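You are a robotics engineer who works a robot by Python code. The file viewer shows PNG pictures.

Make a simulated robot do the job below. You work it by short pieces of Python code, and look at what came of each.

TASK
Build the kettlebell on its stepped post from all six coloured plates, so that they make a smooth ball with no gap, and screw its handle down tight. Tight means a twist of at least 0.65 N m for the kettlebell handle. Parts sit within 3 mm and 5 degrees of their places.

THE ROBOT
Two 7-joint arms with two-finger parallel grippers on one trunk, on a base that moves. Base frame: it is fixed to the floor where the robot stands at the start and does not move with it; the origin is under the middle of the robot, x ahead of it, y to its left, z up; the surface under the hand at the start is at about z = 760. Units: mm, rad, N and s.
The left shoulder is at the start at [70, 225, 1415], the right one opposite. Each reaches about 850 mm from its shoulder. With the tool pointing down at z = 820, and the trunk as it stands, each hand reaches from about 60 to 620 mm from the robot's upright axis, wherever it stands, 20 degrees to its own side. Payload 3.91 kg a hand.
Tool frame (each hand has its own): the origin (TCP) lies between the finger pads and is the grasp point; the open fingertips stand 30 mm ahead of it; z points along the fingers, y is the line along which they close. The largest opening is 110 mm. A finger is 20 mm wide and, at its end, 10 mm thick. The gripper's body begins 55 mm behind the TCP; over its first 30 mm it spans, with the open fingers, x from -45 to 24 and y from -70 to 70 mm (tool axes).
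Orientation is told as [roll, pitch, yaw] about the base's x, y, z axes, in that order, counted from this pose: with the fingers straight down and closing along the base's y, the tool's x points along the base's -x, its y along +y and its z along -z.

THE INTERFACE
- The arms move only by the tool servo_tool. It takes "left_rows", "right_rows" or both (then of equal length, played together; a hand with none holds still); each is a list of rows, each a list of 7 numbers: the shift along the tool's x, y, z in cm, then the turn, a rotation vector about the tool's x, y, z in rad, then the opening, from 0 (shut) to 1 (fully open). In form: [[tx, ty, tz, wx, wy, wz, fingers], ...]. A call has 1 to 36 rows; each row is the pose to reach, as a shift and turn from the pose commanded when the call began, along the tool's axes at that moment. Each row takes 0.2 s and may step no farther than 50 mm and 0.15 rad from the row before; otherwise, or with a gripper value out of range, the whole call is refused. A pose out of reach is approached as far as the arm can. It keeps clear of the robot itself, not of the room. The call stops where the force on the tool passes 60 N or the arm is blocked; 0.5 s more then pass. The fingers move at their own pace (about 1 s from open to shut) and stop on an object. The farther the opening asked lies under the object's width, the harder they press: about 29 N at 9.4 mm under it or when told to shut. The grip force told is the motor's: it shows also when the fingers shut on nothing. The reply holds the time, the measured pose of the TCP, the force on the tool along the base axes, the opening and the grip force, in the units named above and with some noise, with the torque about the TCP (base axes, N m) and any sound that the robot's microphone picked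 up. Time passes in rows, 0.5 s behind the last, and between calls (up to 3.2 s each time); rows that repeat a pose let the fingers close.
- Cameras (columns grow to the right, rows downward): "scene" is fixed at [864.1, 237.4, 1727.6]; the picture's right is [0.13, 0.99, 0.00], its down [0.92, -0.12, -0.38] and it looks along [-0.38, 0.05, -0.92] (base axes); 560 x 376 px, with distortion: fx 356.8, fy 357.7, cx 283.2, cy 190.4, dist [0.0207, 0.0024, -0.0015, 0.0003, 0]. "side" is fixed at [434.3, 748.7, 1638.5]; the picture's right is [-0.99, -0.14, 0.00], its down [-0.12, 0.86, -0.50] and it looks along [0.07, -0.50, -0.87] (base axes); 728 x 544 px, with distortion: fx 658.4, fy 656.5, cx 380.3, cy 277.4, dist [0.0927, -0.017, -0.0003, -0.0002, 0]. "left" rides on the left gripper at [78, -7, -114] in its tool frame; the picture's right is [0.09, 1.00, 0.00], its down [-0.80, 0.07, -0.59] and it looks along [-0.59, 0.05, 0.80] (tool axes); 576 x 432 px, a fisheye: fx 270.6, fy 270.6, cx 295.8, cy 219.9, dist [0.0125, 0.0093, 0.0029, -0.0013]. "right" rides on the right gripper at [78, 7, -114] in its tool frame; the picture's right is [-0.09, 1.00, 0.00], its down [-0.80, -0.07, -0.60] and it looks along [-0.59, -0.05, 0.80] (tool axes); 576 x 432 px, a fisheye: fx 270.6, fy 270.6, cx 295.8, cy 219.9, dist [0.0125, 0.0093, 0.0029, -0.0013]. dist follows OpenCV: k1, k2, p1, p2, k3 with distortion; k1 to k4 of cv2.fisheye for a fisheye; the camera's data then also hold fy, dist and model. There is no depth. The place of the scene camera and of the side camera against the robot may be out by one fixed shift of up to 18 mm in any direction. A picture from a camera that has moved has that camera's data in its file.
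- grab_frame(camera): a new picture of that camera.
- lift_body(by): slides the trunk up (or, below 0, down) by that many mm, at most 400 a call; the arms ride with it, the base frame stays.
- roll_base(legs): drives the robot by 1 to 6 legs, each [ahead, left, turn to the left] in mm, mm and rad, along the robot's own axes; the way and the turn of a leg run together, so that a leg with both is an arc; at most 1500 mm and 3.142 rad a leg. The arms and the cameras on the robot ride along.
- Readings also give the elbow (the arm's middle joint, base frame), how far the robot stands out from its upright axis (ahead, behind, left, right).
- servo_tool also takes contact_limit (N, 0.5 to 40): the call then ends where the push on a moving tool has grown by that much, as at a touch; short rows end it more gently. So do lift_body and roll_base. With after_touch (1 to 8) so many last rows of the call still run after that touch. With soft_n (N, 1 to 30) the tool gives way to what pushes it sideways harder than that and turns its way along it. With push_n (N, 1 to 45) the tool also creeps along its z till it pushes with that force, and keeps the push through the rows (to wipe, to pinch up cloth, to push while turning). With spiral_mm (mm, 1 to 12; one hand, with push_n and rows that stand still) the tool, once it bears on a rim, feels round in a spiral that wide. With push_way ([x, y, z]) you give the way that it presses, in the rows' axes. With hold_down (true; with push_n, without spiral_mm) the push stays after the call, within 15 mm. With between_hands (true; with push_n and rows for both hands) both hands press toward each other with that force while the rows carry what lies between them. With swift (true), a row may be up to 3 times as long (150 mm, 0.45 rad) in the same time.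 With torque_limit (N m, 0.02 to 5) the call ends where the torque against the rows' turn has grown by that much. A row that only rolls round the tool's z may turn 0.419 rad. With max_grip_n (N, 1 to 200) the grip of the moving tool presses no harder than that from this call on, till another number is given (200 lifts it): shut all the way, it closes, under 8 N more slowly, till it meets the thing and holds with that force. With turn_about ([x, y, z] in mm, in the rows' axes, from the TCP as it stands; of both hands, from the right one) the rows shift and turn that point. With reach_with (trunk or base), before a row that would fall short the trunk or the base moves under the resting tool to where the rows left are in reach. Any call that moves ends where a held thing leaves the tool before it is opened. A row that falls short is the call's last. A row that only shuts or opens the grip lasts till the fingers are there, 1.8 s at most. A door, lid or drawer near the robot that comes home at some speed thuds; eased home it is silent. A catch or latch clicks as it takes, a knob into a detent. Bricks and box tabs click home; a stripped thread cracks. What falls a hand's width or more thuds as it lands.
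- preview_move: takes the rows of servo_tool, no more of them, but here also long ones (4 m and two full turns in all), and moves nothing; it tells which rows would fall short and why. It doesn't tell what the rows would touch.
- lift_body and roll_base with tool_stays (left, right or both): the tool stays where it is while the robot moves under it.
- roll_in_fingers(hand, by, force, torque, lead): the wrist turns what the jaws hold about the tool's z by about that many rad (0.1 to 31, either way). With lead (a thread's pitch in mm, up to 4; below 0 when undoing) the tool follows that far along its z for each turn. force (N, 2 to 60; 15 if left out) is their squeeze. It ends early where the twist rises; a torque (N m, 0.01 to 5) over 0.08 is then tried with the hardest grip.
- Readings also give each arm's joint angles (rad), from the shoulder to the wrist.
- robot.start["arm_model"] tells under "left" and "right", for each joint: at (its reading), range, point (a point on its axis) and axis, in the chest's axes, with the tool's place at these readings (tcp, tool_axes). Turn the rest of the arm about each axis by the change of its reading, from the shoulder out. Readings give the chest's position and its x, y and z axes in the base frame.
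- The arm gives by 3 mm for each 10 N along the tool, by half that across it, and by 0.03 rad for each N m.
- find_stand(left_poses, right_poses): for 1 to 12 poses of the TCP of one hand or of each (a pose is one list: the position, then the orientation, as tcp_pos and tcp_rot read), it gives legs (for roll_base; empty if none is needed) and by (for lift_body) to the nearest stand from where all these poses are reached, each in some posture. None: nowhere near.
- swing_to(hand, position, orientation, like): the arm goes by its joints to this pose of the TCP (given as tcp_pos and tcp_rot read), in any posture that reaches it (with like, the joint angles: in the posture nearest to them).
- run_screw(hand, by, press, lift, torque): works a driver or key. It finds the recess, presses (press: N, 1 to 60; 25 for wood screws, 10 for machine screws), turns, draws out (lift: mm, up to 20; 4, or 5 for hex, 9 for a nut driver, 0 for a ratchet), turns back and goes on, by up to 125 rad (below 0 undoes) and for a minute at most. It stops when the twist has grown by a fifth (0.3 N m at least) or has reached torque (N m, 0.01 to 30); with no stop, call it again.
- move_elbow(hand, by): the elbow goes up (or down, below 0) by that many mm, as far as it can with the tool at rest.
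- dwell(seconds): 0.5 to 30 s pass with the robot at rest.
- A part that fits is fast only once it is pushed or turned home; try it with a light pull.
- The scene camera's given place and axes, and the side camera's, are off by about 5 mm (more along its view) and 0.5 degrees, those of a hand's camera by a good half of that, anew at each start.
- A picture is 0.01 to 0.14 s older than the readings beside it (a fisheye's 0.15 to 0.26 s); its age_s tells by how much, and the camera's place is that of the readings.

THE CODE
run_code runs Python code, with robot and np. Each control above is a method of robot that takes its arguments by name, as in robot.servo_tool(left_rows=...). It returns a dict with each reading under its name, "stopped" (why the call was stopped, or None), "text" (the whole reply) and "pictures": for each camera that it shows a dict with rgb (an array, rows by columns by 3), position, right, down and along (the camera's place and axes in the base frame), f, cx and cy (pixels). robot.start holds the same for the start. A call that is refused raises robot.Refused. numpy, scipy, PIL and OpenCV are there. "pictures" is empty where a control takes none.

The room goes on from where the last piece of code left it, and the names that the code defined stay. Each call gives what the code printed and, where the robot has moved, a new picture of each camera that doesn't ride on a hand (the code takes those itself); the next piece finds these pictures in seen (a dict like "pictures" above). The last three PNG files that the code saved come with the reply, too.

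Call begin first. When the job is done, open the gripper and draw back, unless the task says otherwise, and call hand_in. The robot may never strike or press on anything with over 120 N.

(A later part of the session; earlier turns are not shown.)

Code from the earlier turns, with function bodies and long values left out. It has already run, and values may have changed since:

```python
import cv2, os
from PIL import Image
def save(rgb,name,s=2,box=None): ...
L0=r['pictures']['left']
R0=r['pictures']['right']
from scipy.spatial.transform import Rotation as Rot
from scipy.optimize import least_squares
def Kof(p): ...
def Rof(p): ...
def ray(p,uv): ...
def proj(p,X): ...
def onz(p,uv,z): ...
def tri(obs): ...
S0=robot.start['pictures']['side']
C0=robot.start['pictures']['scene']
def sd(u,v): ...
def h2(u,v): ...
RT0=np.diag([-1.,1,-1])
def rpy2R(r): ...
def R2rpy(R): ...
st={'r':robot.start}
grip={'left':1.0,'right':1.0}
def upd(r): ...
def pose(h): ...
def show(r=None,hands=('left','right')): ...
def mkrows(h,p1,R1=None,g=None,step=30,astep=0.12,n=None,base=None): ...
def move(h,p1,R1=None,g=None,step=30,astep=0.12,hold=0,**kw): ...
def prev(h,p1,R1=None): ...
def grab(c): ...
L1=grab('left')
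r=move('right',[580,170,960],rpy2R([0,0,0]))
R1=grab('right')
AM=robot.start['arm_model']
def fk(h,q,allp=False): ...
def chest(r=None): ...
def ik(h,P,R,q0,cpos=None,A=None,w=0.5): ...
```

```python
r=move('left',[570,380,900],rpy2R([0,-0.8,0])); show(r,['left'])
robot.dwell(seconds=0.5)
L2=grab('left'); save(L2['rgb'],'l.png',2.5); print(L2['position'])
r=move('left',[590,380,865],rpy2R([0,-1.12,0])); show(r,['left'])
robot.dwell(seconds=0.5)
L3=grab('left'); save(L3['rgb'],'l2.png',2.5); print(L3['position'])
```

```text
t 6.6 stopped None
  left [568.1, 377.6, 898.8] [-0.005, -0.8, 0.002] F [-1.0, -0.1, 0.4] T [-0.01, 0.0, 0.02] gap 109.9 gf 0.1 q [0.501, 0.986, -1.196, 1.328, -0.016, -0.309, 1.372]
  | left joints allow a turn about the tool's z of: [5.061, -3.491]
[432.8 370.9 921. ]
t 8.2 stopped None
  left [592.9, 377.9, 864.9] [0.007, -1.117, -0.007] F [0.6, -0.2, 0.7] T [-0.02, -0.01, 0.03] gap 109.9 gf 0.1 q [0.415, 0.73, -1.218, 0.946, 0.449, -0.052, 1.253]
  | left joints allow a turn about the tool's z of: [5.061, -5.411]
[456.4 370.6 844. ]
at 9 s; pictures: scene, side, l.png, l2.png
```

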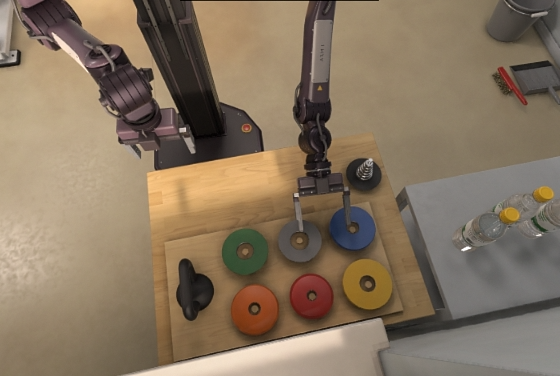

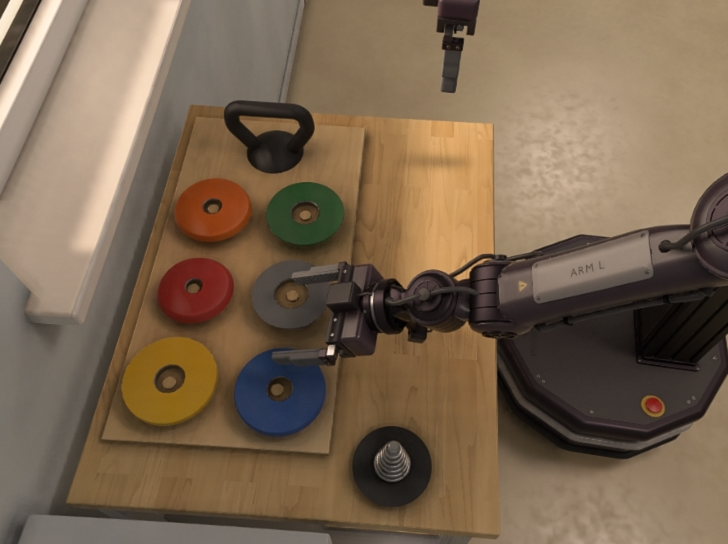

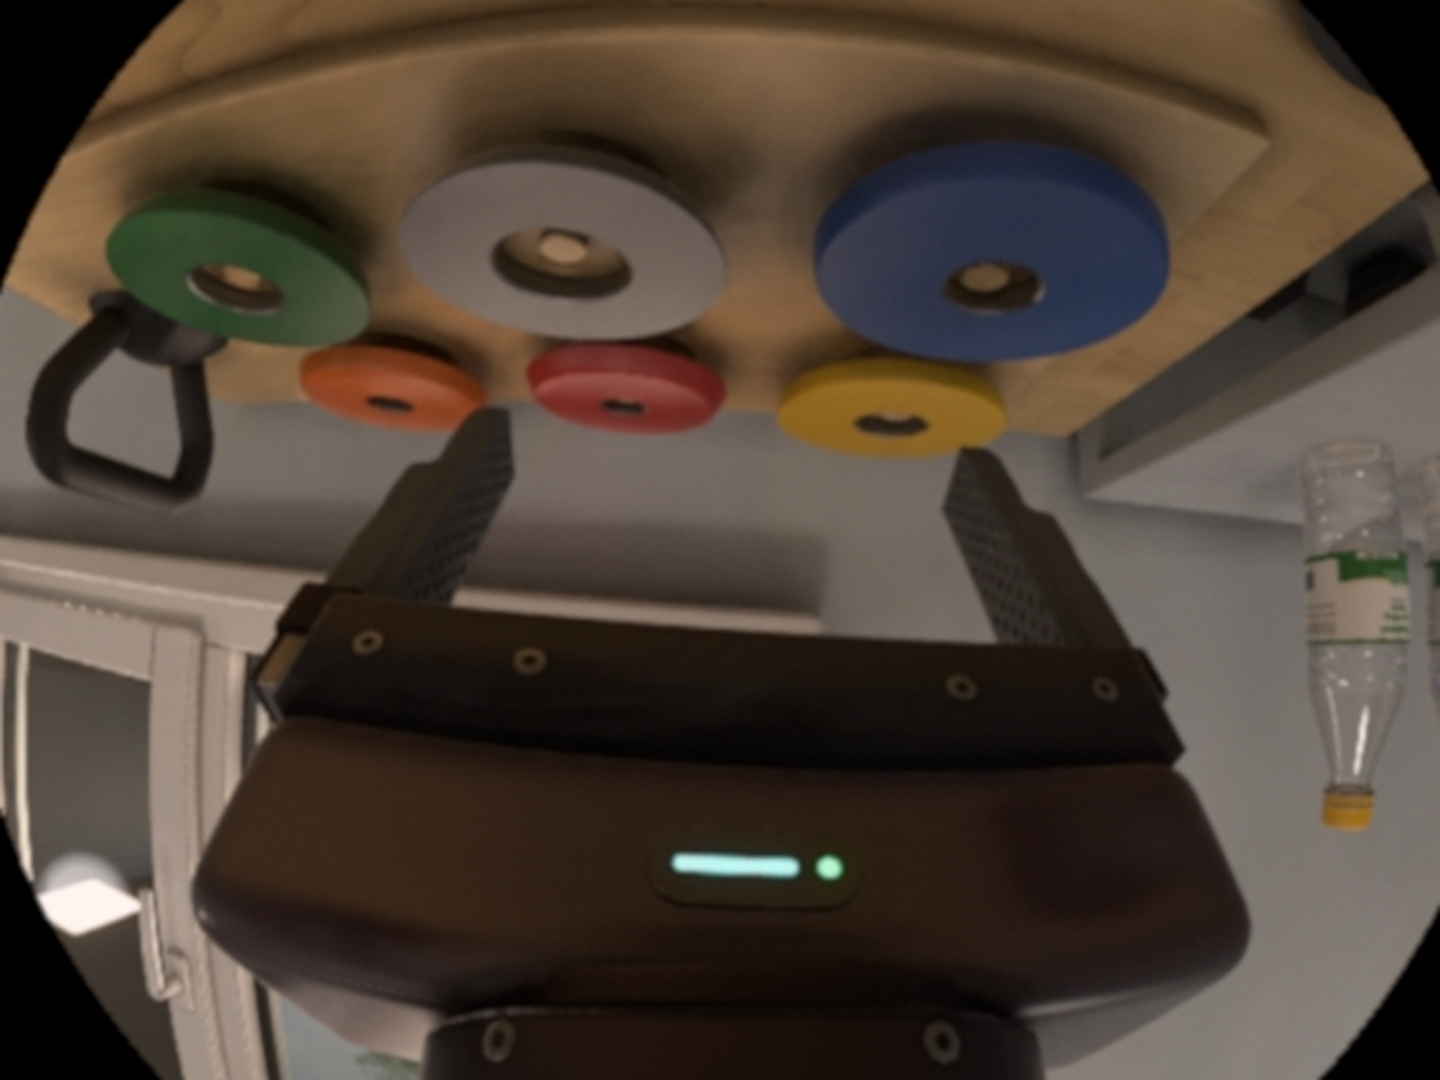

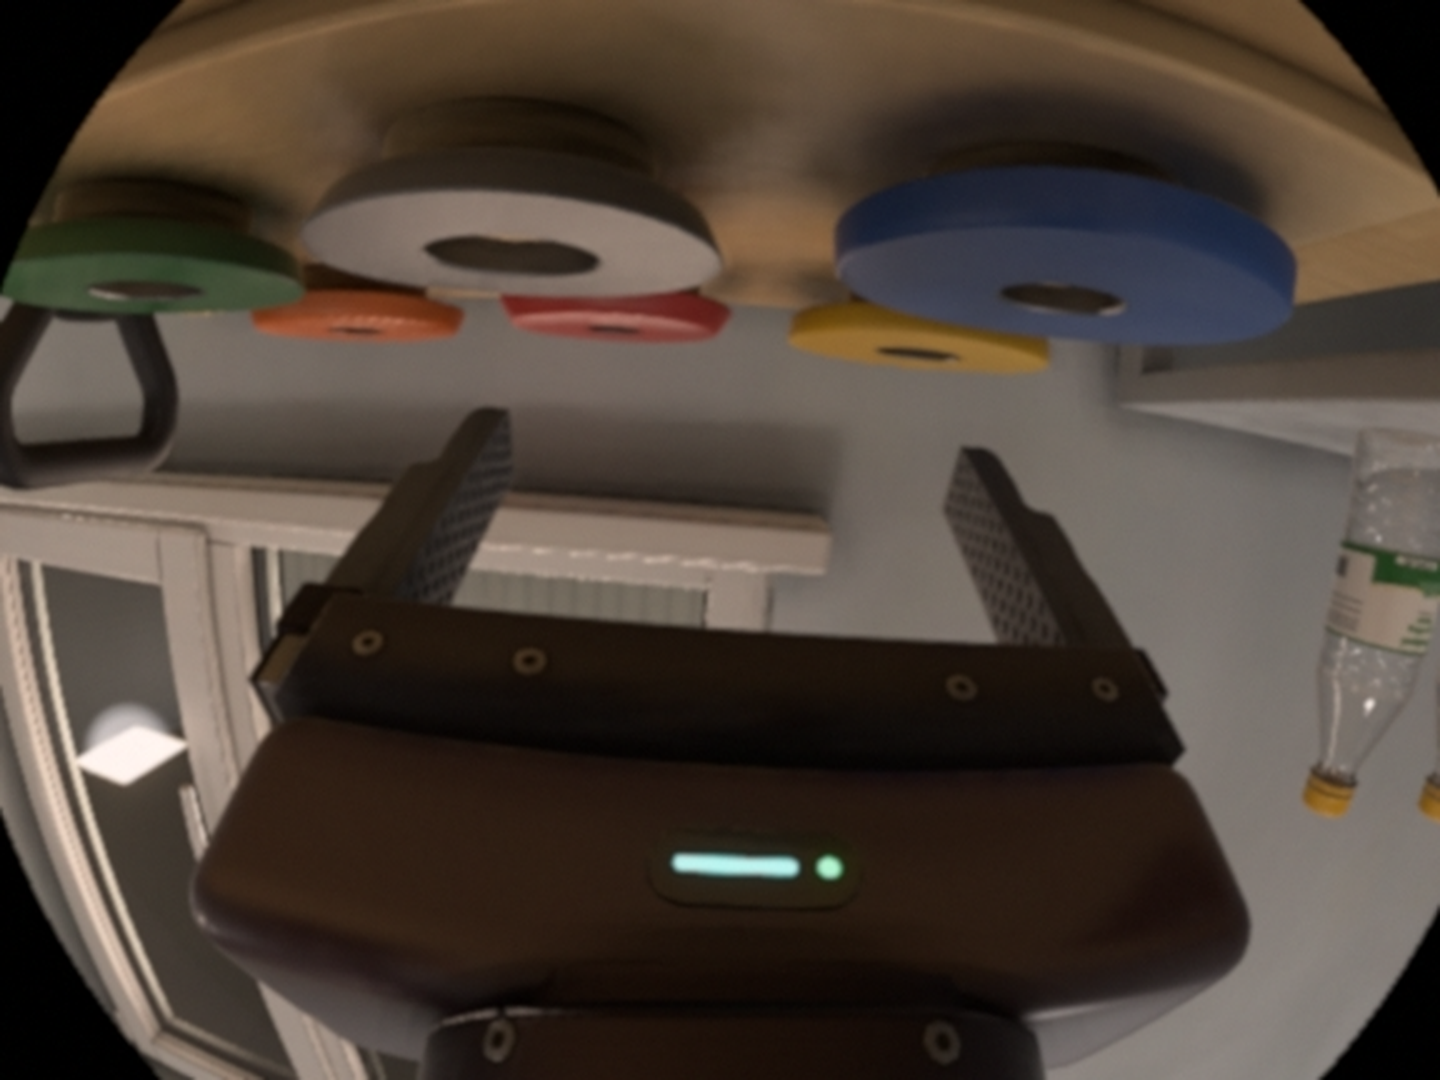

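```python
from scipy.ndimage import map_coordinates, gaussian_filter
def circ(c,r,z,n=72,a=None):
    if a is None: a=np.linspace(0,2*np.pi,n,endpoint=False)
    return np.c_[c[0]+r*np.cos(a),c[1]+r*np.sin(a),np.full(len(a),z)]
def overlay(p,curves,name,s=3,box=None,flip=False):
    im=Image.fromarray(p['rgb'].astype(np.uint8)); box=box or (0,0,im.width,im.height)
    im=im.crop(box); im=np.array(im.resize((int(im.width*s),int(im.height*s)),Image.BICUBIC))
    for C in curves:
        uv=(proj(p,C)-box[:2]+.5)*s-.5
        for u,v in uv:
            if abs(u)<1e4 and abs(v)<1e4: cv2.circle(im,(int(round(u*16)),int(round(v*16))),16,(0,255,255),-1,cv2.LINE_AA,4)
    if flip: im=im[::-1,::-1]
    Image.fromarray(im).save(name); return im
def h25(u,v): return ((u+.5)/2.5-.5,(v+.5)/2.5-.5)
def fitc(obs,x0):
    def f(x):
        res=[]
        for p,pts in obs:
            C=proj(p,circ(x[:2],x[3],x[2],1440))
            for uv in pts:
                dd=np.linalg.norm(C-uv,axis=1); i=dd.argmin(); t=C[(i+1)%1440]-C[i-1]; t/=np.linalg.norm(t)
                res.append((uv[0]-C[i][0])*t[1]-(uv[1]-C[i][1])*t[0])
        return np.array(res)
    s=least_squares(f,x0,diff_step=1e-4); return s.x,s.fun
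H=lambda *a:[h25(*x) for x in a]
print('gray top',fitc([(L1,H((337,430),(440,348),(565,480),(500,565))),(L2,H((399,235),(727,268),(600,339),(540,160))),(L3,H((303,238),(722,268),(580,296),(500,190)))],[625,308,805,55]))
print('gray hole',fitc([(L2,H((492,256),(632,270),(570,298),(558,227))),(L3,H((425,250),(599,261),(515,275),(510,235))),(S0,[sd(641,640),sd(746,640),sd(695,595),sd(693,686)])],[625,308,805,25]))
print('blue top',fitc([(L1,H((632,450),(903,450),(770,566),(770,322))),(L2,H((816,268),(1166,268),(1000,360),(1000,181))),(L3,H((838,265),(1294,305),(1130,343),(1070,227)))],[612,457,810,58]))
print('blue hole',fitc([(L1,H((727,455),(808,455),(768,490),(768,419))),(L2,H((943,285),(1046,288),(995,313),(995,260))),(L3,H((1000,293),(1125,304),(1063,315),(1063,283)))],[612,457,810,17]))
print('green top',fitc([(L1,H((131,430),(185,366),(304,495),(255,561))),(L2,H((106,255),(370,310),(290,346),(230,214))),(R0,[h2(709,450),h2(765,497)])],[635,165,805,58]))
print('post top',tri([(L1,h25(1087,97)),(L0,h2(664,290))]))
```

```text
gray top (array([631.64, 314.1 , 801.31,  56.4 ]), array([-1.37, -1.61,  0.15, -0.92,  0.21,  0.06, -0.78, -0.46,  1.37,  0.88, -0.22,  0.1 ]))
gray hole (array([626.16, 315.16, 803.55,  23.72]), array([ 0.79, -0.45, -0.19,  1.17,  1.05,  0.3 ,  1.39, -0.98, -0.09, -2.08, -2.2 ,  0.57]))
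blue top (array([616.6 , 457.67, 801.93,  59.04]), array([ 1.8 , -0.37,  0.59, -1.54, -0.15,  1.11,  0.06,  2.53, -1.5 , -0.92, -0.06, -0.14]))
blue hole (array([615.31, 457.65, 802.69,  17.27]), array([ 0.7 , -0.6 ,  0.48, -0.45,  0.07, -0.25, -0.22,  0.  , -0.46,  1.44, -0.03, -0.94]))
green top (array([640.97, 168.43, 799.51,  60.6 ]), array([-1.07, -0.62,  0.6 ,  0.73,  1.3 , -0.1 , -0.45, -0.24, -0.01, -1.11]))
post top (array([453.88, 530.97, 858.7 ]), [array([-1. , -1.1]), array([0.6, 0.6])])
at 9 s; pictures: none, as the robot has not moved
```

```python
r=move('left',[560,400,990],rpy2R([0,-0.6,0]))
r=move('left',[440,500,980],rpy2R([0,-0.45,0])); robot.dwell(seconds=0.5)
L4=grab('left'); save(L4['rgb'],'l.png',2.5); print(L4['position'])
prev('left',[250,480,980],rpy2R([0,0,0]))
r=move('left',[250,480,980],rpy2R([0,0,0])); show(r,['left']); robot.dwell(seconds=0.5)
L5=grab('left'); save(L5['rgb'],'l2.png',2.5); print(L5['position'])
```

```text
[ 321.3  496.9 1049.5]
every row is in reach
t 14.3 stopped None
  left [251.9, 482.9, 978.1] [0.0, 0.003, 0.0] F [0.0, 0.1, -0.1] T [0.02, 0.01, 0.03] gap 109.9 gf 0.1 q [0.363, 1.77, -1.187, 1.953, -0.742, -0.098, 1.758]
  | left joints allow a turn about the tool's z of: [4.712, -1.222]
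[ 173.5  475.5 1091. ]
at 15 s; pictures: scene, side, l.png, l2.png
```

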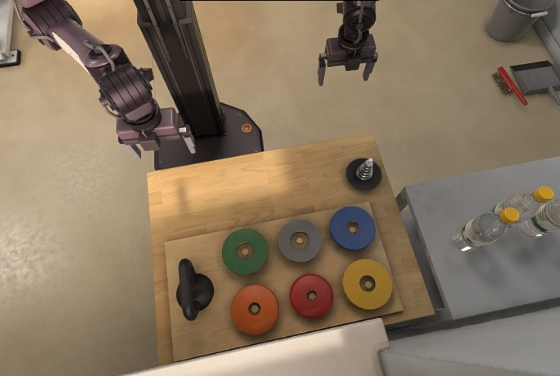

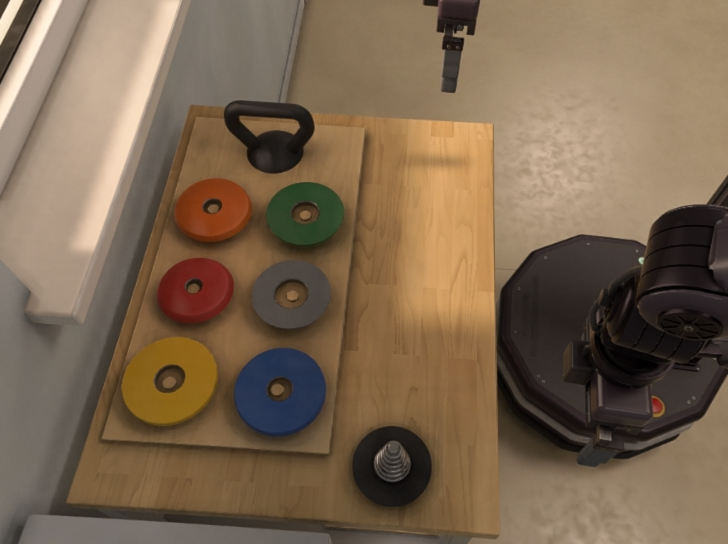

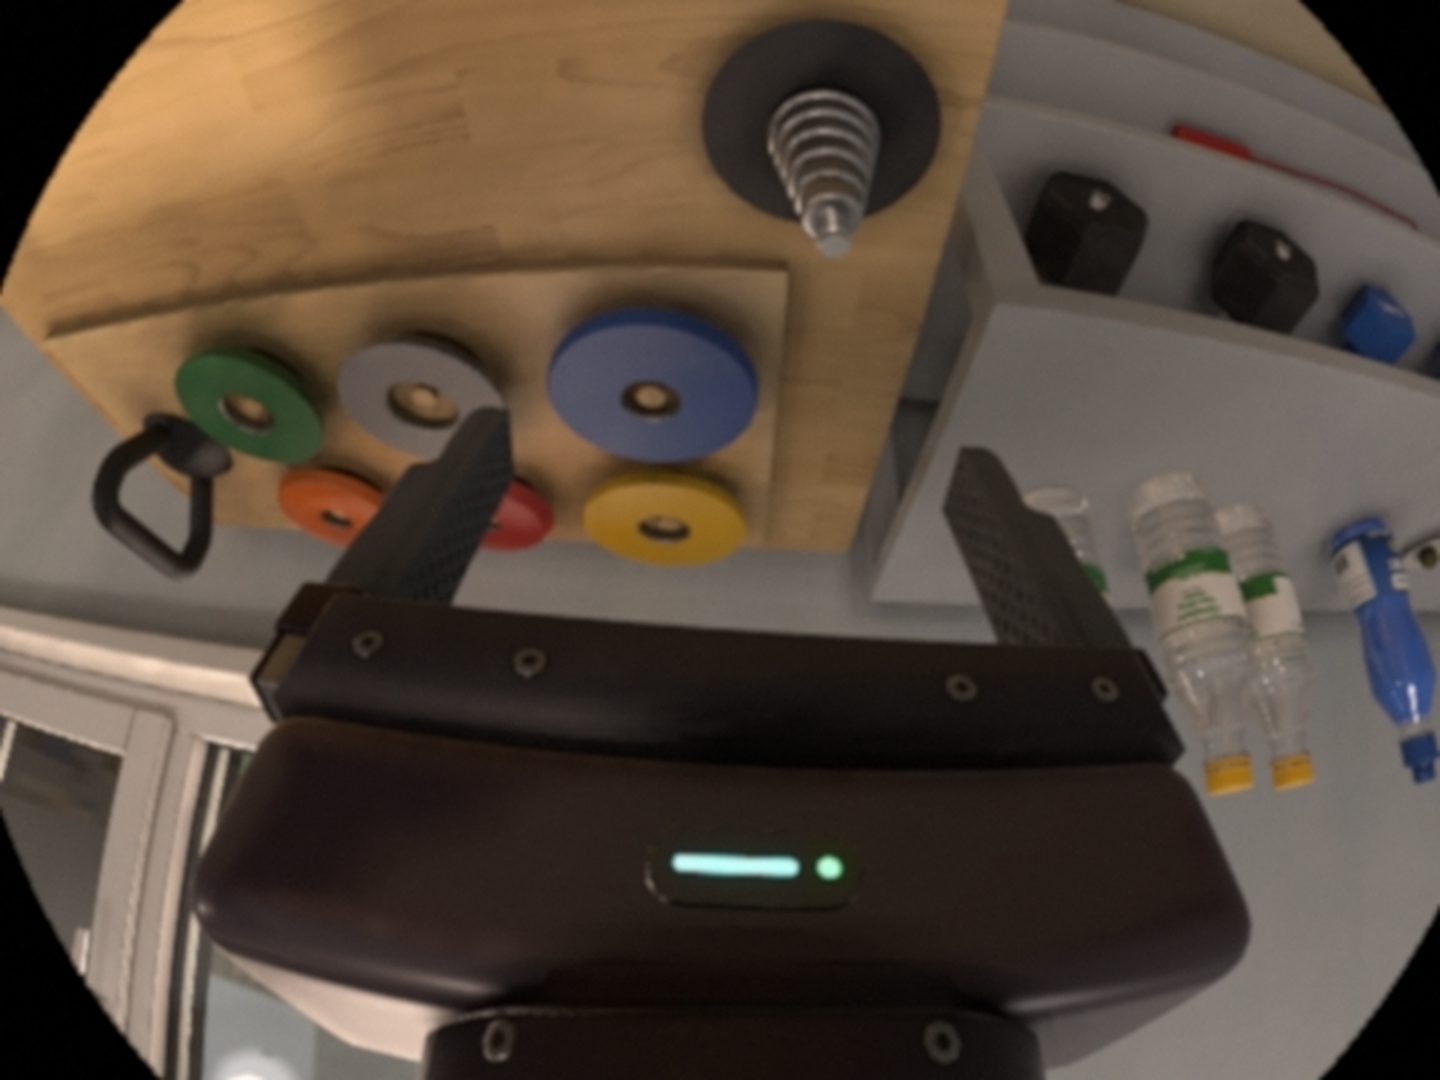

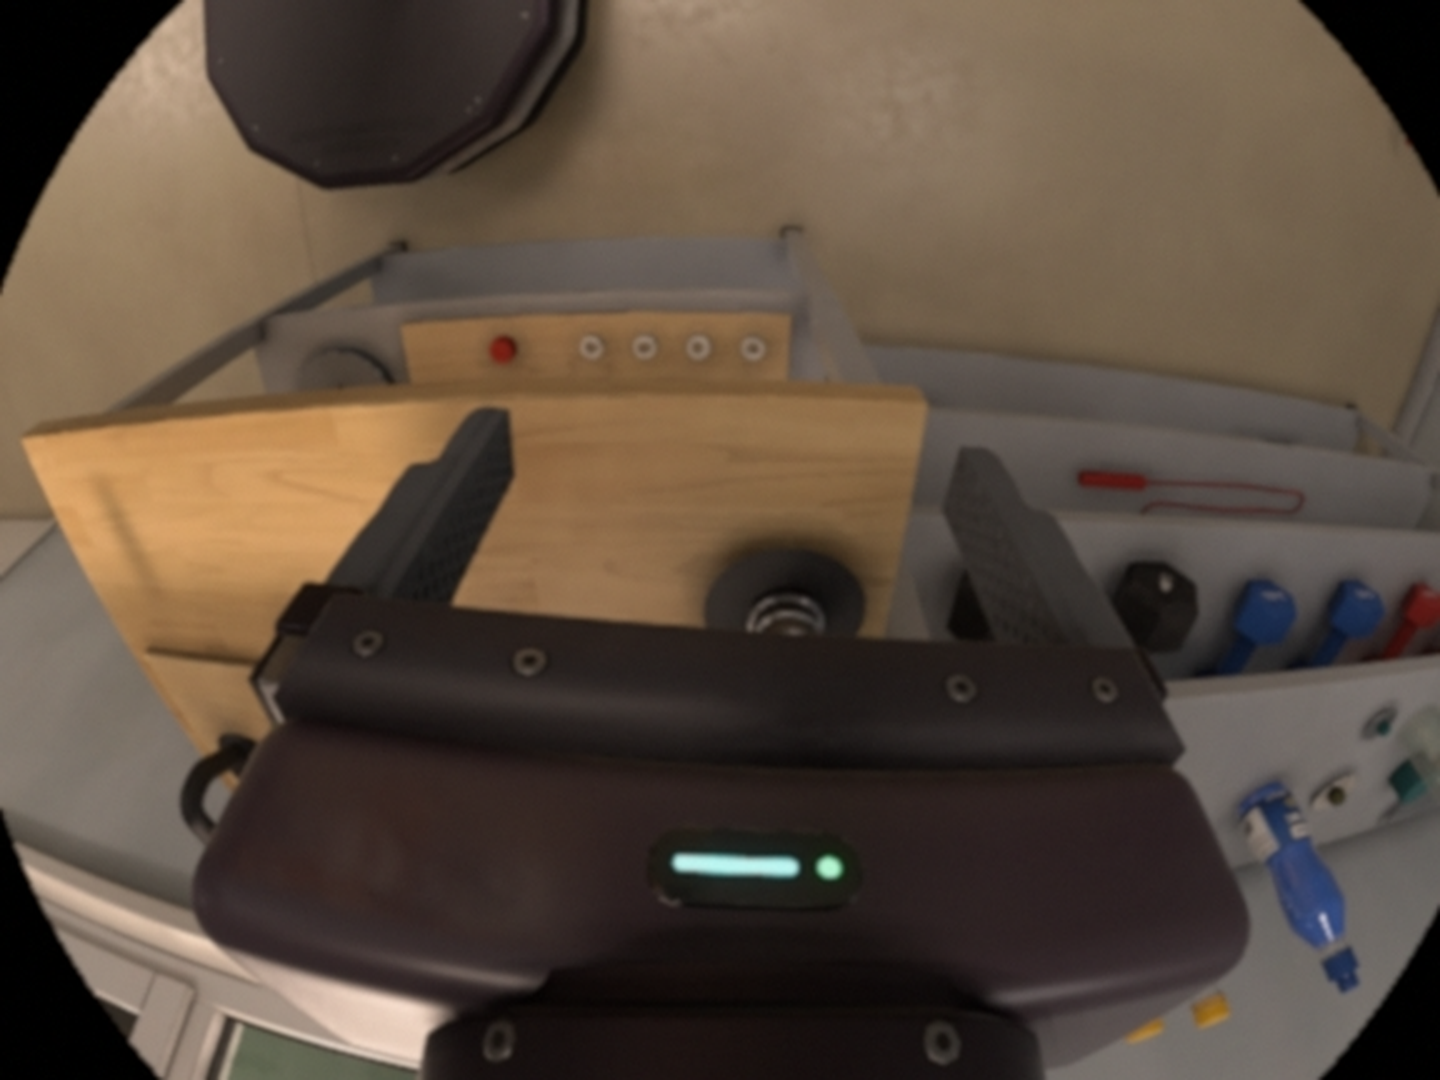

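```python
print('feet',onz(L5,H((400,243),(790,230)),0))
print('base front',onz(L5,H((330,187),(410,181)),150),onz(L5,H((330,187),(410,181)),250))
print('shelf corner',tri([(L4,h25(997,300)),(L1,h25(1172,296)),(L0,h2(763,353)),(C0,(130+1102/4,120+267/4))]))
print('shelf far corner',tri([(L4,h25(874,598)),(L2,h25(1085,497)),(L3,h25(1120,404))]))
print('bottle near cap',tri([(L4,h25(1228,775)),(C0,(510,215))]))
print('bottle far cap',tri([(L2,h25(1347,810)),(L3,h25(1329,795))]))
print('bottle 3 cap',tri([(L4,h25(1291,772)),(C0,(543,194))]))
print('sill corner',tri([(L2,h25(820,625)),(L3,h25(828,535)),(C0,(130+1003/4,120+792/4))]))
print('post top',tri([(L1,h25(1087,97)),(L0,h2(664,290)),(L4,h25(835,245))]))
print('base',fitc([(L1,H((862,85),(985,214),(900,180))),(L4,H((703,125),(940,120),(822,19),(745,197))),(L5,H((705,610),(865,605),(785,548)))],[452,531,765,52]))
print('handle',tri([(L2,h25(110,475)),(L4,h25(140,540)),(S0,sd(630,85))]))
save(L4['rgb'],'l.png',7,(260,0,400,120)); save(L1['rgb'],'l2.png',7,(330,0,460,100))
```

```text
feet [[378.48 -84.33   0.  ]
 [341.8  567.79   0.  ]]
base front [[ 256.3  -119.87  150.  ]
 [ 258.79   15.89  150.  ]] [[247.5  -56.6  250.  ]
 [249.73  64.73 250.  ]]
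shelf corner (array([516.13, 626.18, 800.57]), [array([ 0.5, -0.2]), array([2.5, 0.5]), array([-0.2,  0. ]), array([-1. ,  0.6])])
shelf far corner (array([874.7 , 651.57, 798.33]), [array([-0.6,  0.8]), array([ 0.1, -0.6]), array([ 0.8, -0.3])])
bottle near cap (array([657.29, 788.02, 988.56]), [array([-18.2,  -8.5]), array([ 11. , -11.2])])
bottle far cap (array([ 684.49,  725.04, 1004.12]), [array([-0. , -0.2]), array([-0. ,  0.2])])
bottle 3 cap (array([ 635.67,  845.86, 1003.2 ]), [array([-7.2, -3.7]), array([ 4.5, -5. ])])
sill corner (array([849.74, 446.63, 905.48]), [array([ 1.1, -0.4]), array([2.3, 1.7]), array([-2.5,  1. ])])
post top (array([454.06, 530.44, 861.65]), [array([ 0.2, -1. ]), array([0.4, 1.5]), array([-0.7, -1.6])])
base (array([455.6 , 530.37, 770.81,  50.57]), array([ 0.51,  0.46, -0.02,  0.37, -1.04,  1.15, -0.36, -1.52,  0.96, -1.35]))
handle (array([713.79,  28.27, 868.45]), [array([-1.8,  1.8]), array([-0.8, -1.4]), array([-2.7,  1.7])])
at 15 s; pictures: l.png, l2.png
```

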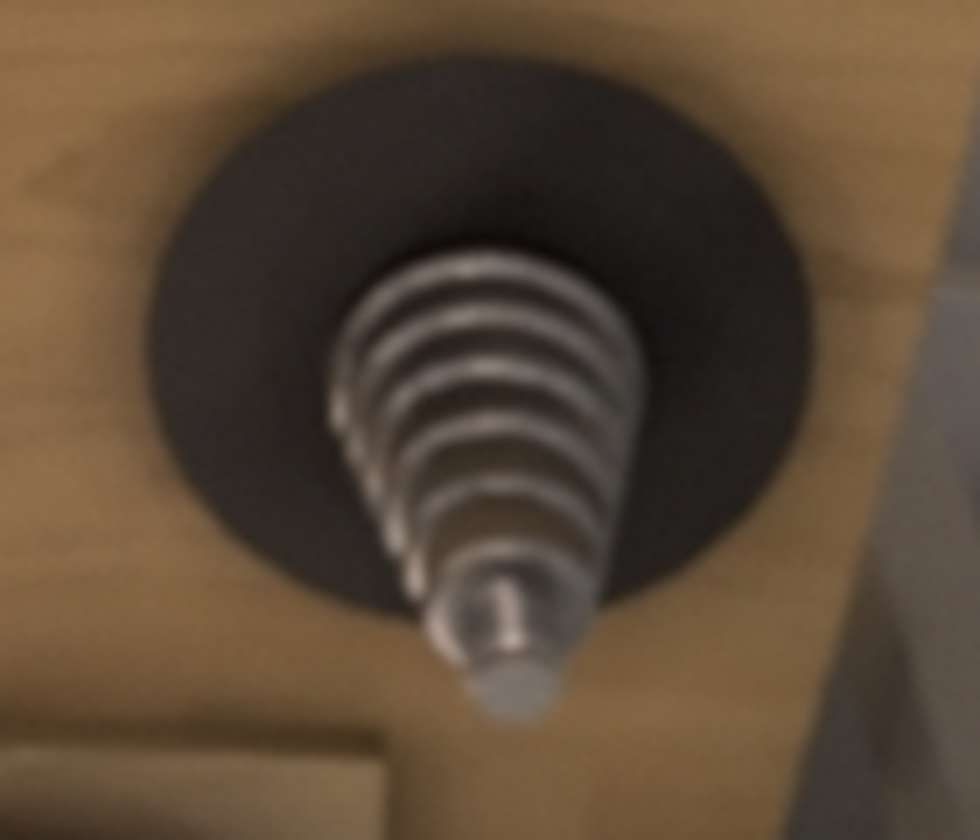

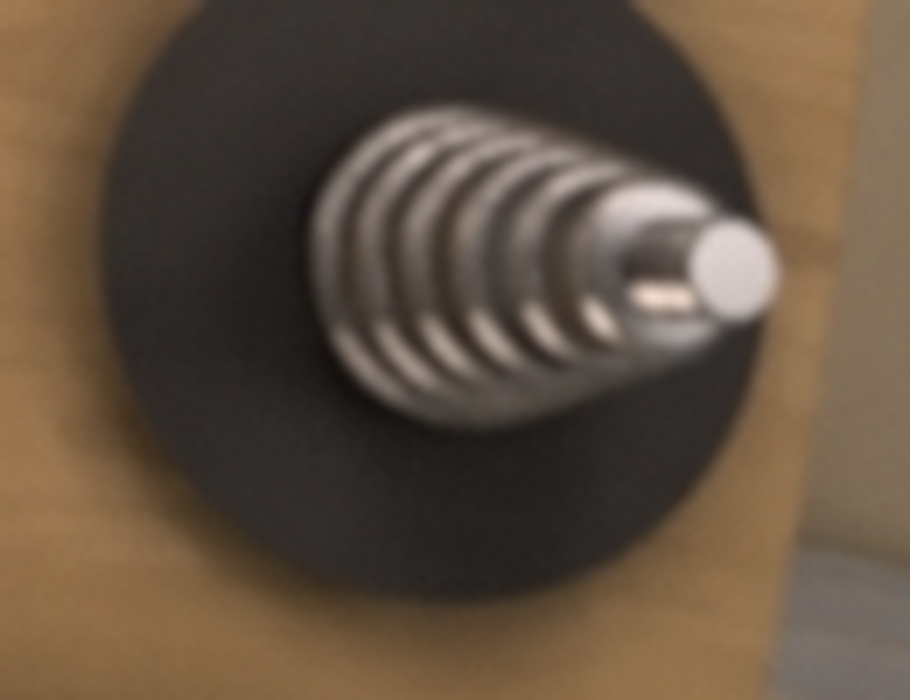

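```python
print('bottle bases',onz(L4,H((1055,500),(1168,490),(1240,515)),800))
Z=np.array([0,0,1.])
def handpose(c,Rr,alpha,tau=np.radians(25),w=60):
    u=np.array([np.cos(alpha),np.sin(alpha),0]); zt=-np.sin(tau)*u-np.cos(tau)*Z; xt=-np.cos(tau)*u+np.sin(tau)*Z; yt=np.cross(zt,xt)
    d=np.sqrt(Rr**2-(w/2)**2)
    return np.array(c,float)+d*u-10*xt-30*zt, np.c_[xt,yt,zt]
def pair(c,Rr,psi=0,delta=0,tau=np.radians(25),w=60):
    return {'left':handpose(c,Rr,psi+np.pi/2+delta,tau,w),'right':handpose(c,Rr,psi-np.pi/2-delta,tau,w)}
PL={'gray':(630,314),'green':(640,168),'blue':(616,458),'yellow':(762,465),'red':(770,323),'orange':(781,180),'post':(454,530.5)}
qL=np.array([0.9,0.9,-1.1,1.0,-0.9,-0.2,0.0]); 
def mirror(q): return np.array([q[0],q[1],q[2],q[3],q[4],q[5],q[6]])
for h in ('left','right'):
    P,R,pts=fk(h,np.zeros(7),True); print(h,P); print(R)
    for p,a in pts: print('   ',p,a)
```

```text
bottle bases [[681.98 739.53 800.  ]
 [652.27 823.08 800.  ]
 [671.01 916.23 800.  ]]
left [  68.22  223.57 -848.98]
[[-1.  0.  0.]
 [ 0.  1.  0.]
 [-0.  0. -1.]]
    [ 65.4 151.6   0.8] [ 0. -1. -0.]
    [ 65.42 221.6    0.99] [1. 0. 0.]
    [ 65.7  221.79 -88.98] [-0. -0.  1.]
    [  86.32  222.24 -298.94] [-0. -1. -0.]
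    [  67.25  222.88 -584.  ] [ 1. -0.  0.]
    [  67.59  223.12 -658.98] [-0. -1. -0.]
    [  67.77  223.26 -713.98] [-0. -0.  1.]
right [  68.08 -226.32 -850.11]
[[-1. -0.  0.]
 [-0.  1.  0.]
 [-0.  0. -1.]]
    [  65.4 -158.4    0. ] [ 0. -1. -0.]
    [  65.42 -228.4    -0.1 ] [-1.  0. -0.]
    [  65.64 -228.2   -90.16] [ 0.  0. -1.]
    [  86.39 -227.69 -300.05] [ 0. -1. -0.]
    [  67.31 -226.94 -585.1 ] [-1. -0. -0.]
    [  67.53 -226.82 -660.11] [ 0. -1. -0.]
    [  67.7  -226.68 -715.11] [ 0.  0. -1.]
at 15 s; pictures: none, as the robot has not moved
```

```python
def mirror(q): q=np.array(q,float); q[6]*=-1; return q
def Rz(a): return Rot.from_euler('z',a).as_matrix()
def test(name,bx,by,cz,hd=0.065,psi=0.065,delta=0.25,z=795,tau=np.radians(25),pr=True):
    out=[]
    for h,(P,R) in pair([*PL[name],z],60,psi,delta,tau).items():
        q0=np.array([1.0,0.7,-1.0,1.1,-0.9,-0.3,2.0])
        best=None
        for q7 in (2.3,0):
            q0[6]=q7; qq=q0 if h=='left' else mirror(q0)
            q,e=ik(h,P,R,qq,np.array([bx+5,by,cz]),Rz(hd),w=0.3)
            if best is None or e<best[1]-0.1: best=(q,e)
        q,e=best; el=np.array([bx+5,by,cz])+Rz(hd)@fk(h,q,True)[2][3][0]
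        out.append(e)
        if pr: print(name,h,'err %.1f'%e,q,'elbow',el.round())
    return out
for cz in (1300,1200):
    print(cz)
    for n in ('gray','blue','post','yellow','red'): test(n,55,400,cz)
    for n in ('green','orange'): test(n,70,200,cz)
```

```text
1300
gray left err 0.0 [ 0.51 -0.14 -0.27  0.93 -0.85 -1.05  2.95] elbow [ 275.  591. 1051.]
gray right err 0.0 [ 0.88  0.65 -1.18  1.1  -1.04 -0.05 -2.68] elbow [ 347.   22. 1146.]
blue left err 0.0 [ 0.42  0.01  0.04  1.06 -1.19 -1.11  2.95] elbow [ 253.  640. 1036.]
blue right err 0.0 [ 0.89  0.39 -1.22  1.09 -1.   -0.23 -2.51] elbow [ 371.   94. 1126.]
post left err 0.0 [ 0.98  1.05 -1.71  1.82 -0.64 -0.13 -2.33] elbow [ 230.  885. 1208.]
post right err 0.0 [ 0.68  0.46 -1.31  1.63 -0.9  -0.56 -2.22] elbow [ 327.   72. 1089.]
yellow left err 15.7 [ 1.03 -0.11  0.45  0.12 -0.   -1.03  1.66] elbow [ 378.  619. 1162.]
yellow right err 21.9 [ 1.17 -0.12 -2.52  0.15 -0.26  0.85 -1.71] elbow [ 403.  242. 1170.]
red left err 37.9 [ 1.01 -0.31  0.3   0.12 -0.   -0.91  1.89] elbow [ 371.  558. 1166.]
red right err 14.4 [ 1.16  0.09 -2.52  0.13 -0.17  0.98 -1.81] elbow [ 409.  179. 1165.]
green left err 0.0 [ 0.46 -0.08 -0.15  1.01 -0.98 -1.09  2.95] elbow [ 277.  410. 1042.]
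green right err 0.0 [ 0.87  0.57 -1.19  1.12 -1.02 -0.13 -2.6 ] elbow [ 371. -156. 1138.]
orange left err 25.2 [ 1.02 -0.23  0.36  0.12 -0.   -0.96  1.8 ] elbow [ 390.  381. 1164.]
orange right err 13.6 [ 1.16  0.   -2.52  0.13 -0.21  0.93 -1.77] elbow [ 423.    5. 1166.]
1200
gray left err 0.0 [ 0.46 -0.34  0.04  1.19 -1.03 -1.47  2.95] elbow [262. 535. 957.]
gray right err 0.0 [ 0.97  0.77 -1.08  1.34 -1.24 -0.08 -2.5 ] elbow [ 346.   -5. 1078.]
blue left err 0.0 [ 1.44  0.63 -1.86  1.46 -0.81  0.14 -2.04] elbow [ 351.  802. 1164.]
blue right err 0.0 [ 0.99  0.48 -1.14  1.33 -1.21 -0.25 -2.29] elbow [ 383.   70. 1058.]
post left err 0.0 [ 1.    1.19 -1.44  2.05 -0.92 -0.12 -2.19] elbow [ 203.  903. 1134.]
post right err 0.0 [ 0.84  0.49 -1.24  1.84 -1.2  -0.54 -1.89] elbow [ 357.   67. 1022.]
yellow left err 0.0 [ 1.16 -0.    0.04  0.13 -0.83 -1.03  2.58] elbow [ 393.  645. 1099.]
yellow right err 0.0 [ 1.4  -0.06 -2.28  0.33 -0.64  0.82 -1.98] elbow [ 429.  230. 1138.]
red left err 3.6 [ 1.16 -0.32  0.3   0.12 -0.   -1.09  1.96] elbow [ 387.  555. 1105.]
red right err 0.0 [ 1.42  0.19 -2.2   0.4  -0.76  0.85 -2.28] elbow [ 435.  153. 1145.]
green left err 0.0 [ 1.38  0.41 -1.77  1.35 -0.86  0.06 -1.96] elbow [ 397.  544. 1146.]
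green right err 0.0 [ 0.97  0.67 -1.1   1.36 -1.23 -0.15 -2.41] elbow [ 375. -182. 1069.]
orange left err 0.0 [ 1.13 -0.16  0.1   0.18 -0.57 -1.09  2.45] elbow [ 405.  397. 1092.]
orange right err 0.0 [ 1.41  0.11 -2.14  0.39 -0.8   0.77 -2.25] elbow [ 450.  -20. 1143.]
at 15 s; pictures: none, as the robot has not moved
```

```python
def handpose(c,Rr,alpha,tau=np.radians(25),w=60):
    u=np.array([np.cos(alpha),np.sin(alpha),0]); zt=-np.sin(tau)*u-np.cos(tau)*Z; xt=np.cos(tau)*u-np.sin(tau)*Z; yt=np.cross(zt,xt)
    d=np.sqrt(Rr**2-(w/2)**2)
    return np.array(c,float)+d*u+10*xt-30*zt, np.c_[xt,yt,zt]
def test(name,bx,by,cz,hd=0.065,psi=0.065,delta=0.25,z=795,tau=np.radians(25),pr=True):
    out={}
    for h,(P,R) in pair([*PL[name],z],60,psi,delta,tau).items():
        q0=np.array([1.1,0.6,-1.4,1.1,-0.9,-0.1,0.0])
        q,e=ik(h,P,R,q0,np.array([bx+5,by,cz]),Rz(hd),w=0.3)
        el=np.array([bx+5,by,cz])+Rz(hd)@fk(h,q,True)[2][3][0]
        out[h]=q
        if pr: print(name,h,'err %.1f'%e,q,'elbow',el.round())
    return out
for cz in (1200,1130):
    print(cz)
    for n in ('gray','blue','post'): test(n,55,400,cz)
    test('post',55,400,cz,z=890)
    test('yellow',55,440,cz,delta=0.35); test('red',60,320,cz,delta=0.35)
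    test('green',70,200,cz); test('orange',70,180,cz,delta=0.35)
```

```text
1200
gray left err 0.0 [ 1.06  0.23 -1.22  1.15 -1.15 -0.29  0.92] elbow [ 370.  693. 1064.]
gray right err 0.0 [ 1.05  0.79 -1.22  1.36 -1.17 -0.01  0.69] elbow [ 351.  -11. 1094.]
blue left err 0.0 [ 1.04  0.61 -1.22  1.38 -1.16 -0.14  0.83] elbow [ 325.  797. 1079.]
blue right err 0.0 [ 1.05  0.5  -1.23  1.34 -1.16 -0.2   0.89] elbow [ 388.   66. 1070.]
post left err 0.0 [ 0.93  1.19 -1.36  2.05 -0.95 -0.13  0.94] elbow [ 200.  903. 1127.]
post right err 0.0 [ 0.91  0.5  -1.32  1.85 -1.15 -0.5   1.29] elbow [ 367.   64. 1037.]
post left err 0.0 [ 1.08  1.25 -1.21  2.2  -1.17  0.    1.14] elbow [ 196.  910. 1156.]
post right err 0.0 [ 1.16  0.49 -1.29  1.99 -1.33 -0.34  1.59] elbow [ 401.   68. 1096.]
yellow left err 0.0 [ 1.36 -0.02 -1.79  0.31 -0.98  0.46  0.82] elbow [ 404.  659. 1134.]
yellow right err 0.0 [ 1.34  0.06 -1.66  0.32 -1.06  0.37  0.68] elbow [ 432.  239. 1131.]
red left err 0.0 [ 1.37 -0.08 -1.95  0.3  -0.89  0.56  0.97] elbow [ 408.  522. 1135.]
red right err 0.0 [ 1.35  0.09 -1.67  0.33 -1.06  0.39  0.66] elbow [ 438.  107. 1132.]
green left err 0.0 [ 1.05  0.38 -1.23  1.27 -1.16 -0.24  0.9 ] elbow [ 371.  537. 1067.]
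green right err 0.0 [ 1.05  0.7  -1.22  1.38 -1.17 -0.08  0.77] elbow [ 380. -187. 1085.]
orange left err 0.0 [ 1.37 -0.09 -1.99  0.3  -0.87  0.59  1.01] elbow [ 418.  380. 1135.]
orange right err 0.0 [ 1.35  0.1  -1.7   0.33 -1.05  0.42  0.67] elbow [ 448.  -34. 1132.]
1130
gray left err 0.0 [ 1.19  0.26 -1.22  1.26 -1.28 -0.24  1.07] elbow [ 383.  702. 1029.]
gray right err 0.0 [ 1.17  0.84 -1.2   1.46 -1.3   0.03  0.79] elbow [ 354.  -21. 1052.]
blue left err 0.0 [ 1.16  0.65 -1.2   1.49 -1.28 -0.09  0.96] elbow [ 332.  807. 1040.]
blue right err 0.0 [ 1.17  0.53 -1.21  1.44 -1.29 -0.15  1.02] elbow [ 399.   58. 1033.]
post left err 0.0 [ 1.07  1.24 -1.29  2.17 -1.1  -0.04  1.09] elbow [ 196.  909. 1082.]
post right err 0.0 [ 1.09  0.5  -1.31  1.96 -1.29 -0.39  1.52] elbow [ 393.   67. 1009.]
post left err 0.0 [ 1.27  1.26 -1.15  2.26 -1.32  0.16  1.27] elbow [ 200.  912. 1107.]
post right err 0.0 [ 1.35  0.48 -1.26  2.04 -1.42 -0.16  1.75] elbow [ 417.   73. 1077.]
yellow left err 0.0 [ 1.39  0.07 -1.28  0.4  -1.25  0.03  0.61] elbow [ 407.  686. 1082.]
yellow right err 0.0 [ 1.38  0.16 -1.27  0.48 -1.27  0.03  0.59] elbow [ 436.  207. 1078.]
red left err 0.0 [ 1.42 -0.02 -1.43  0.33 -1.21  0.16  0.67] elbow [ 414.  540. 1091.]
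red right err 0.0 [ 1.38  0.2  -1.28  0.47 -1.28  0.06  0.56] elbow [ 441.   76. 1080.]
green left err 0.0 [ 1.18  0.41 -1.21  1.37 -1.28 -0.19  1.05] elbow [ 382.  546. 1031.]
green right err 0.0 [ 1.17  0.74 -1.2   1.48 -1.29 -0.04  0.89] elbow [ 386. -196. 1044.]
orange left err 0.0 [ 1.44 -0.02 -1.51  0.34 -1.18  0.24  0.72] elbow [ 424.  398. 1093.]
orange right err 0.0 [ 1.38  0.19 -1.29  0.46 -1.28  0.07  0.55] elbow [ 451.  -63. 1081.]
at 15 s; pictures: none, as the robot has not moved
```

```python
r=move('left',[380,480,1080],rpy2R([0,0,0])); show(r,['left'])
q,e=ik('right',[430,-200,1090],rpy2R([0,-0.2,0]),np.array([0.8,1.1,-1.1,1.6,-1.0,-0.1,-1.6])); print(q,e)
r=upd(robot.swing_to(hand='right',position=[430,-200,1090],orientation=[0,-0.2,0],like=[float(x) for x in q])); show(r)
```

```text
t 16.4 stopped None
  left [379.8, 478.0, 1081.2] [-0.002, 0.003, -0.001] F [-0.9, 1.6, -0.1] T [-0.01, 0.0, 0.01] gap 109.9 gf 0.0 q [0.607, 1.517, -0.787, 1.754, -1.401, -0.077, 1.78]
  | left joints allow a turn about the tool's z of: [4.712, -1.222]
[ 2.2   0.33 -2.52  2.21 -0.82 -0.12 -2.95] 68.83402469640903
Traceback (most recent call last):
  File "code12", line 4, in <module>
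    r=upd(robot.swing_to(hand='right',position=[430,-200,1090],orientation=[0,-0.2,0],like=[float(x) for x in q])); show(r)
          ~~~~~~~~~~~~~~^^^^^^^^^^^^^^^^^^^^^^^^^^^^^^^^^^^^^^^^^^^^^^^^^^^^^^^^^^^^^^^^^^^^^^^^^^^^^^^^^^^^^^^^^
Refused: it found no way there; nothing moved
at 16 s; pictures: scene, side
```

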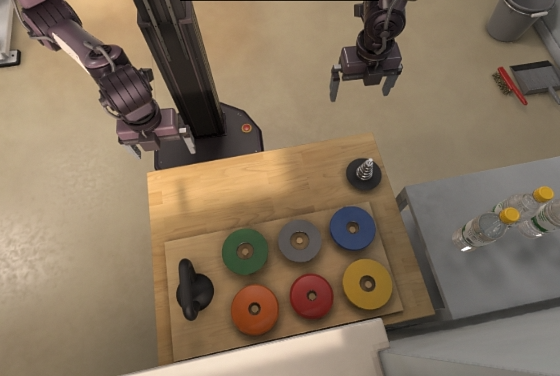

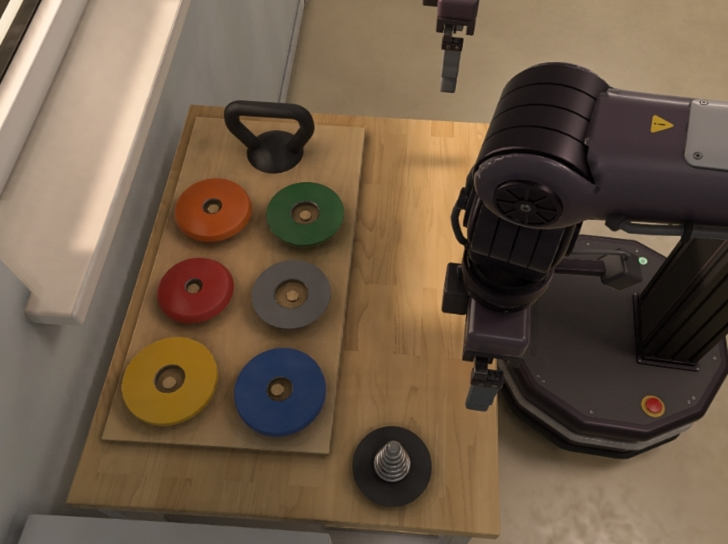

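```python
q,e=ik('right',[430,-150,1060],rpy2R([0,-0.2,0]),np.array([0.8,1.1,-1.1,1.6,-1.0,-0.1,1.6])); print(q,e)
r=upd(robot.swing_to(hand='right',position=[430,-150,1060],orientation=[0,-0.2,0],like=[float(x) for x in q])); show(r)
```

```text
[ 1.26  0.77 -1.52  1.98 -1.42 -0.46  2.73] 0.004126223686600483
t 19.6 stopped None
  left [380.1, 477.9, 1080.7] [-0.003, -0.004, -0.002] F [0.0, 0.7, 0.3] T [-0.02, 0.0, 0.01] gap 109.9 gf 0.0 q [0.599, 1.525, -0.792, 1.754, -1.381, -0.072, 1.775]
  right [430.0, -149.7, 1059.4] [-0.003, -0.196, 0.003] F [-0.4, -1.1, 0.2] T [0.05, -0.03, 0.02] gap 110.0 gf 0.0 q [1.293, 0.785, -1.573, 1.988, -1.384, -0.445, 2.73]
at 20 s; pictures: scene, side
```

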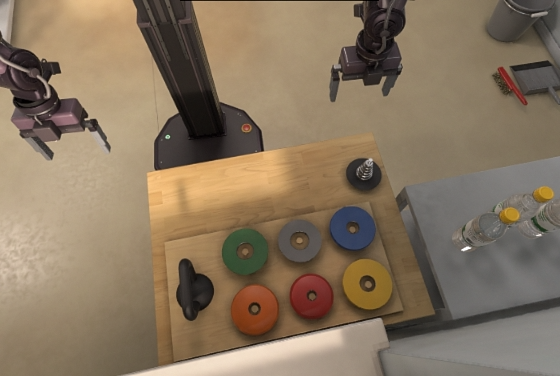

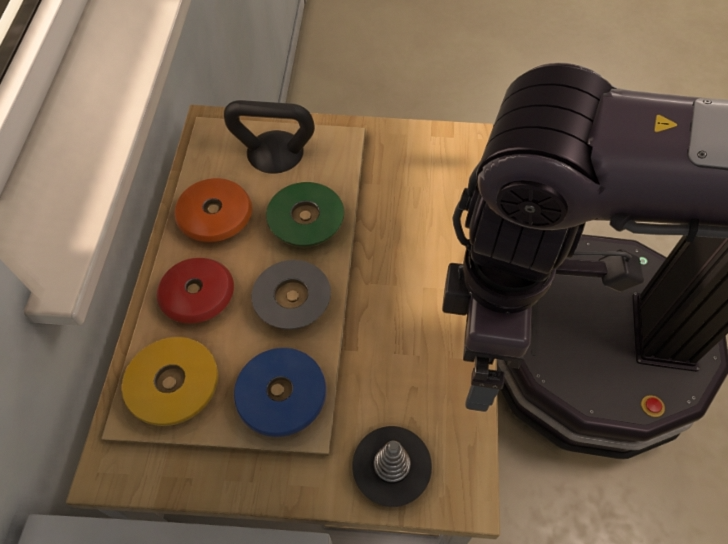

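```python
r=move('left',[450,330,1080],rpy2R([0,-0.3,-0.3]))
r=move('right',[480,-200,1080],rpy2R([0,-0.4,0]))
r=upd(robot.roll_base(legs=[[20,200,0.0],[0,0,0.07]])); show(r); print(r['robot x, y, heading'],r['stands out'])
r=upd(robot.lift_body(by=-100)); show(r); print(r['chest position'])
```

```text
t 26.1 stopped None
  left [444.0, 564.3, 1080.2] [0.002, -0.3, -0.234] F [0.1, -0.1, -0.2] T [0.0, -0.03, 0.01] gap 109.9 gf 0.0 q [0.679, 1.335, -0.86, 1.988, -1.185, -0.307, 1.759]
  right [510.7, 39.1, 1080.0] [-0.001, -0.402, 0.063] F [0.1, -0.7, 0.9] T [-0.02, -0.01, -0.01] gap 110.0 gf 0.1 q [1.349, 0.963, -1.613, 2.019, -1.189, -0.553, 2.527]
[20.1, 206.8, 0.071] [499.0, 265.0, 585.0, 527.0]
t 27.9 stopped None
  left [443.5, 565.7, 980.5] [0.002, -0.3, -0.234] F [0.2, 1.3, 0.0] T [-0.01, -0.01, 0.0] gap 109.9 gf 0.0 q [0.684, 1.335, -0.864, 1.988, -1.187, -0.305, 1.761]
  right [510.7, 39.5, 981.4] [-0.001, -0.402, 0.065] F [-0.1, -1.2, -0.6] T [-0.02, -0.02, 0.02] gap 110.0 gf 0.2 q [1.351, 0.965, -1.613, 2.019, -1.189, -0.552, 2.527]
[24.7, 207.7, 1316.5]
at 28 s; pictures: scene, side
```

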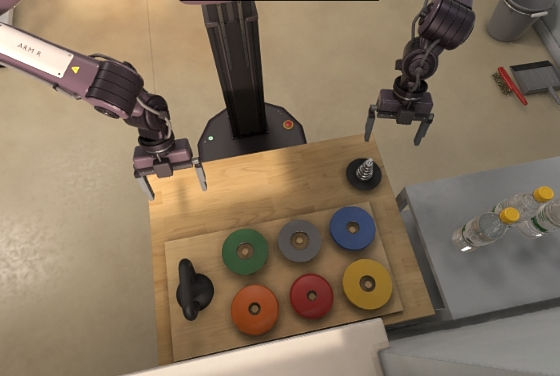

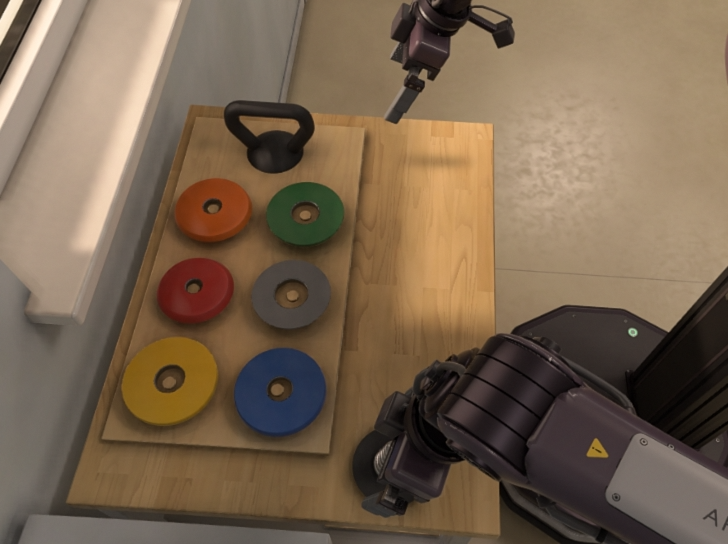

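```python
r=upd(robot.roll_base(legs=[[35,0,0]])); print(r['stopped'],r['robot x, y, heading'])
r=move('right',[620,40,1000],rpy2R([0,-0.3,0.065]))
r=move('left',[540,520,1000],rpy2R([0,-0.3,-0.3]))
r=upd(robot.lift_body(by=-130,tool_stays='both')); show(r); print(r['chest position'])
views=[L0,L1,L2,L3,L4,L5]; 
for p in views: p['cam']='left'
R0['cam']='right'; R1['cam']='right'
def look(h,name=None,s=2.5,wait=0.5):
    if wait: upd(robot.dwell(seconds=wait))
    p=grab(h); p['cam']=h; p['pose']=pose(h) if h in('left','right') else None
    if name: save(p['rgb'],name,s)
    return p
R2=look('right','r.png'); L6=look('left','l.png')
r=move('right',[700,-60,960],rpy2R([0,-0.35,1.0])); show(r,['right'])
R3=look('right','r2.png')
```

```text
None [52.7, 209.2, 0.065]
t 34.1 stopped None
  left [543.0, 523.0, 1001.7] [-0.006, -0.299, -0.294] F [0.0, 0.8, 0.6] T [0.03, 0.0, 0.01] gap 109.9 gf 0.1 q [1.689, 1.127, -1.478, 1.876, -1.466, -0.003, 1.962]
  right [619.2, 38.6, 1001.6] [0.002, -0.301, 0.064] F [0.2, 0.3, -1.1] T [-0.02, -0.02, 0.01] gap 110.0 gf 0.0 q [1.778, 0.812, -1.618, 1.737, -1.463, -0.084, 2.498]
[59.1, 209.4, 1185.8]
t 37.2 stopped None
  right [700.4, -61.6, 957.2] [0.001, -0.344, 0.999] F [-0.4, 0.3, -0.6] T [0.01, -0.02, 0.02] gap 110.0 gf 0.1 q [1.812, 0.834, -1.922, 1.21, -1.152, 0.386, 1.093]
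  | right joints allow a turn about the tool's z of: [2.094, -4.363]
at 38 s; pictures: scene, side, r.png, l.png, r2.png
```

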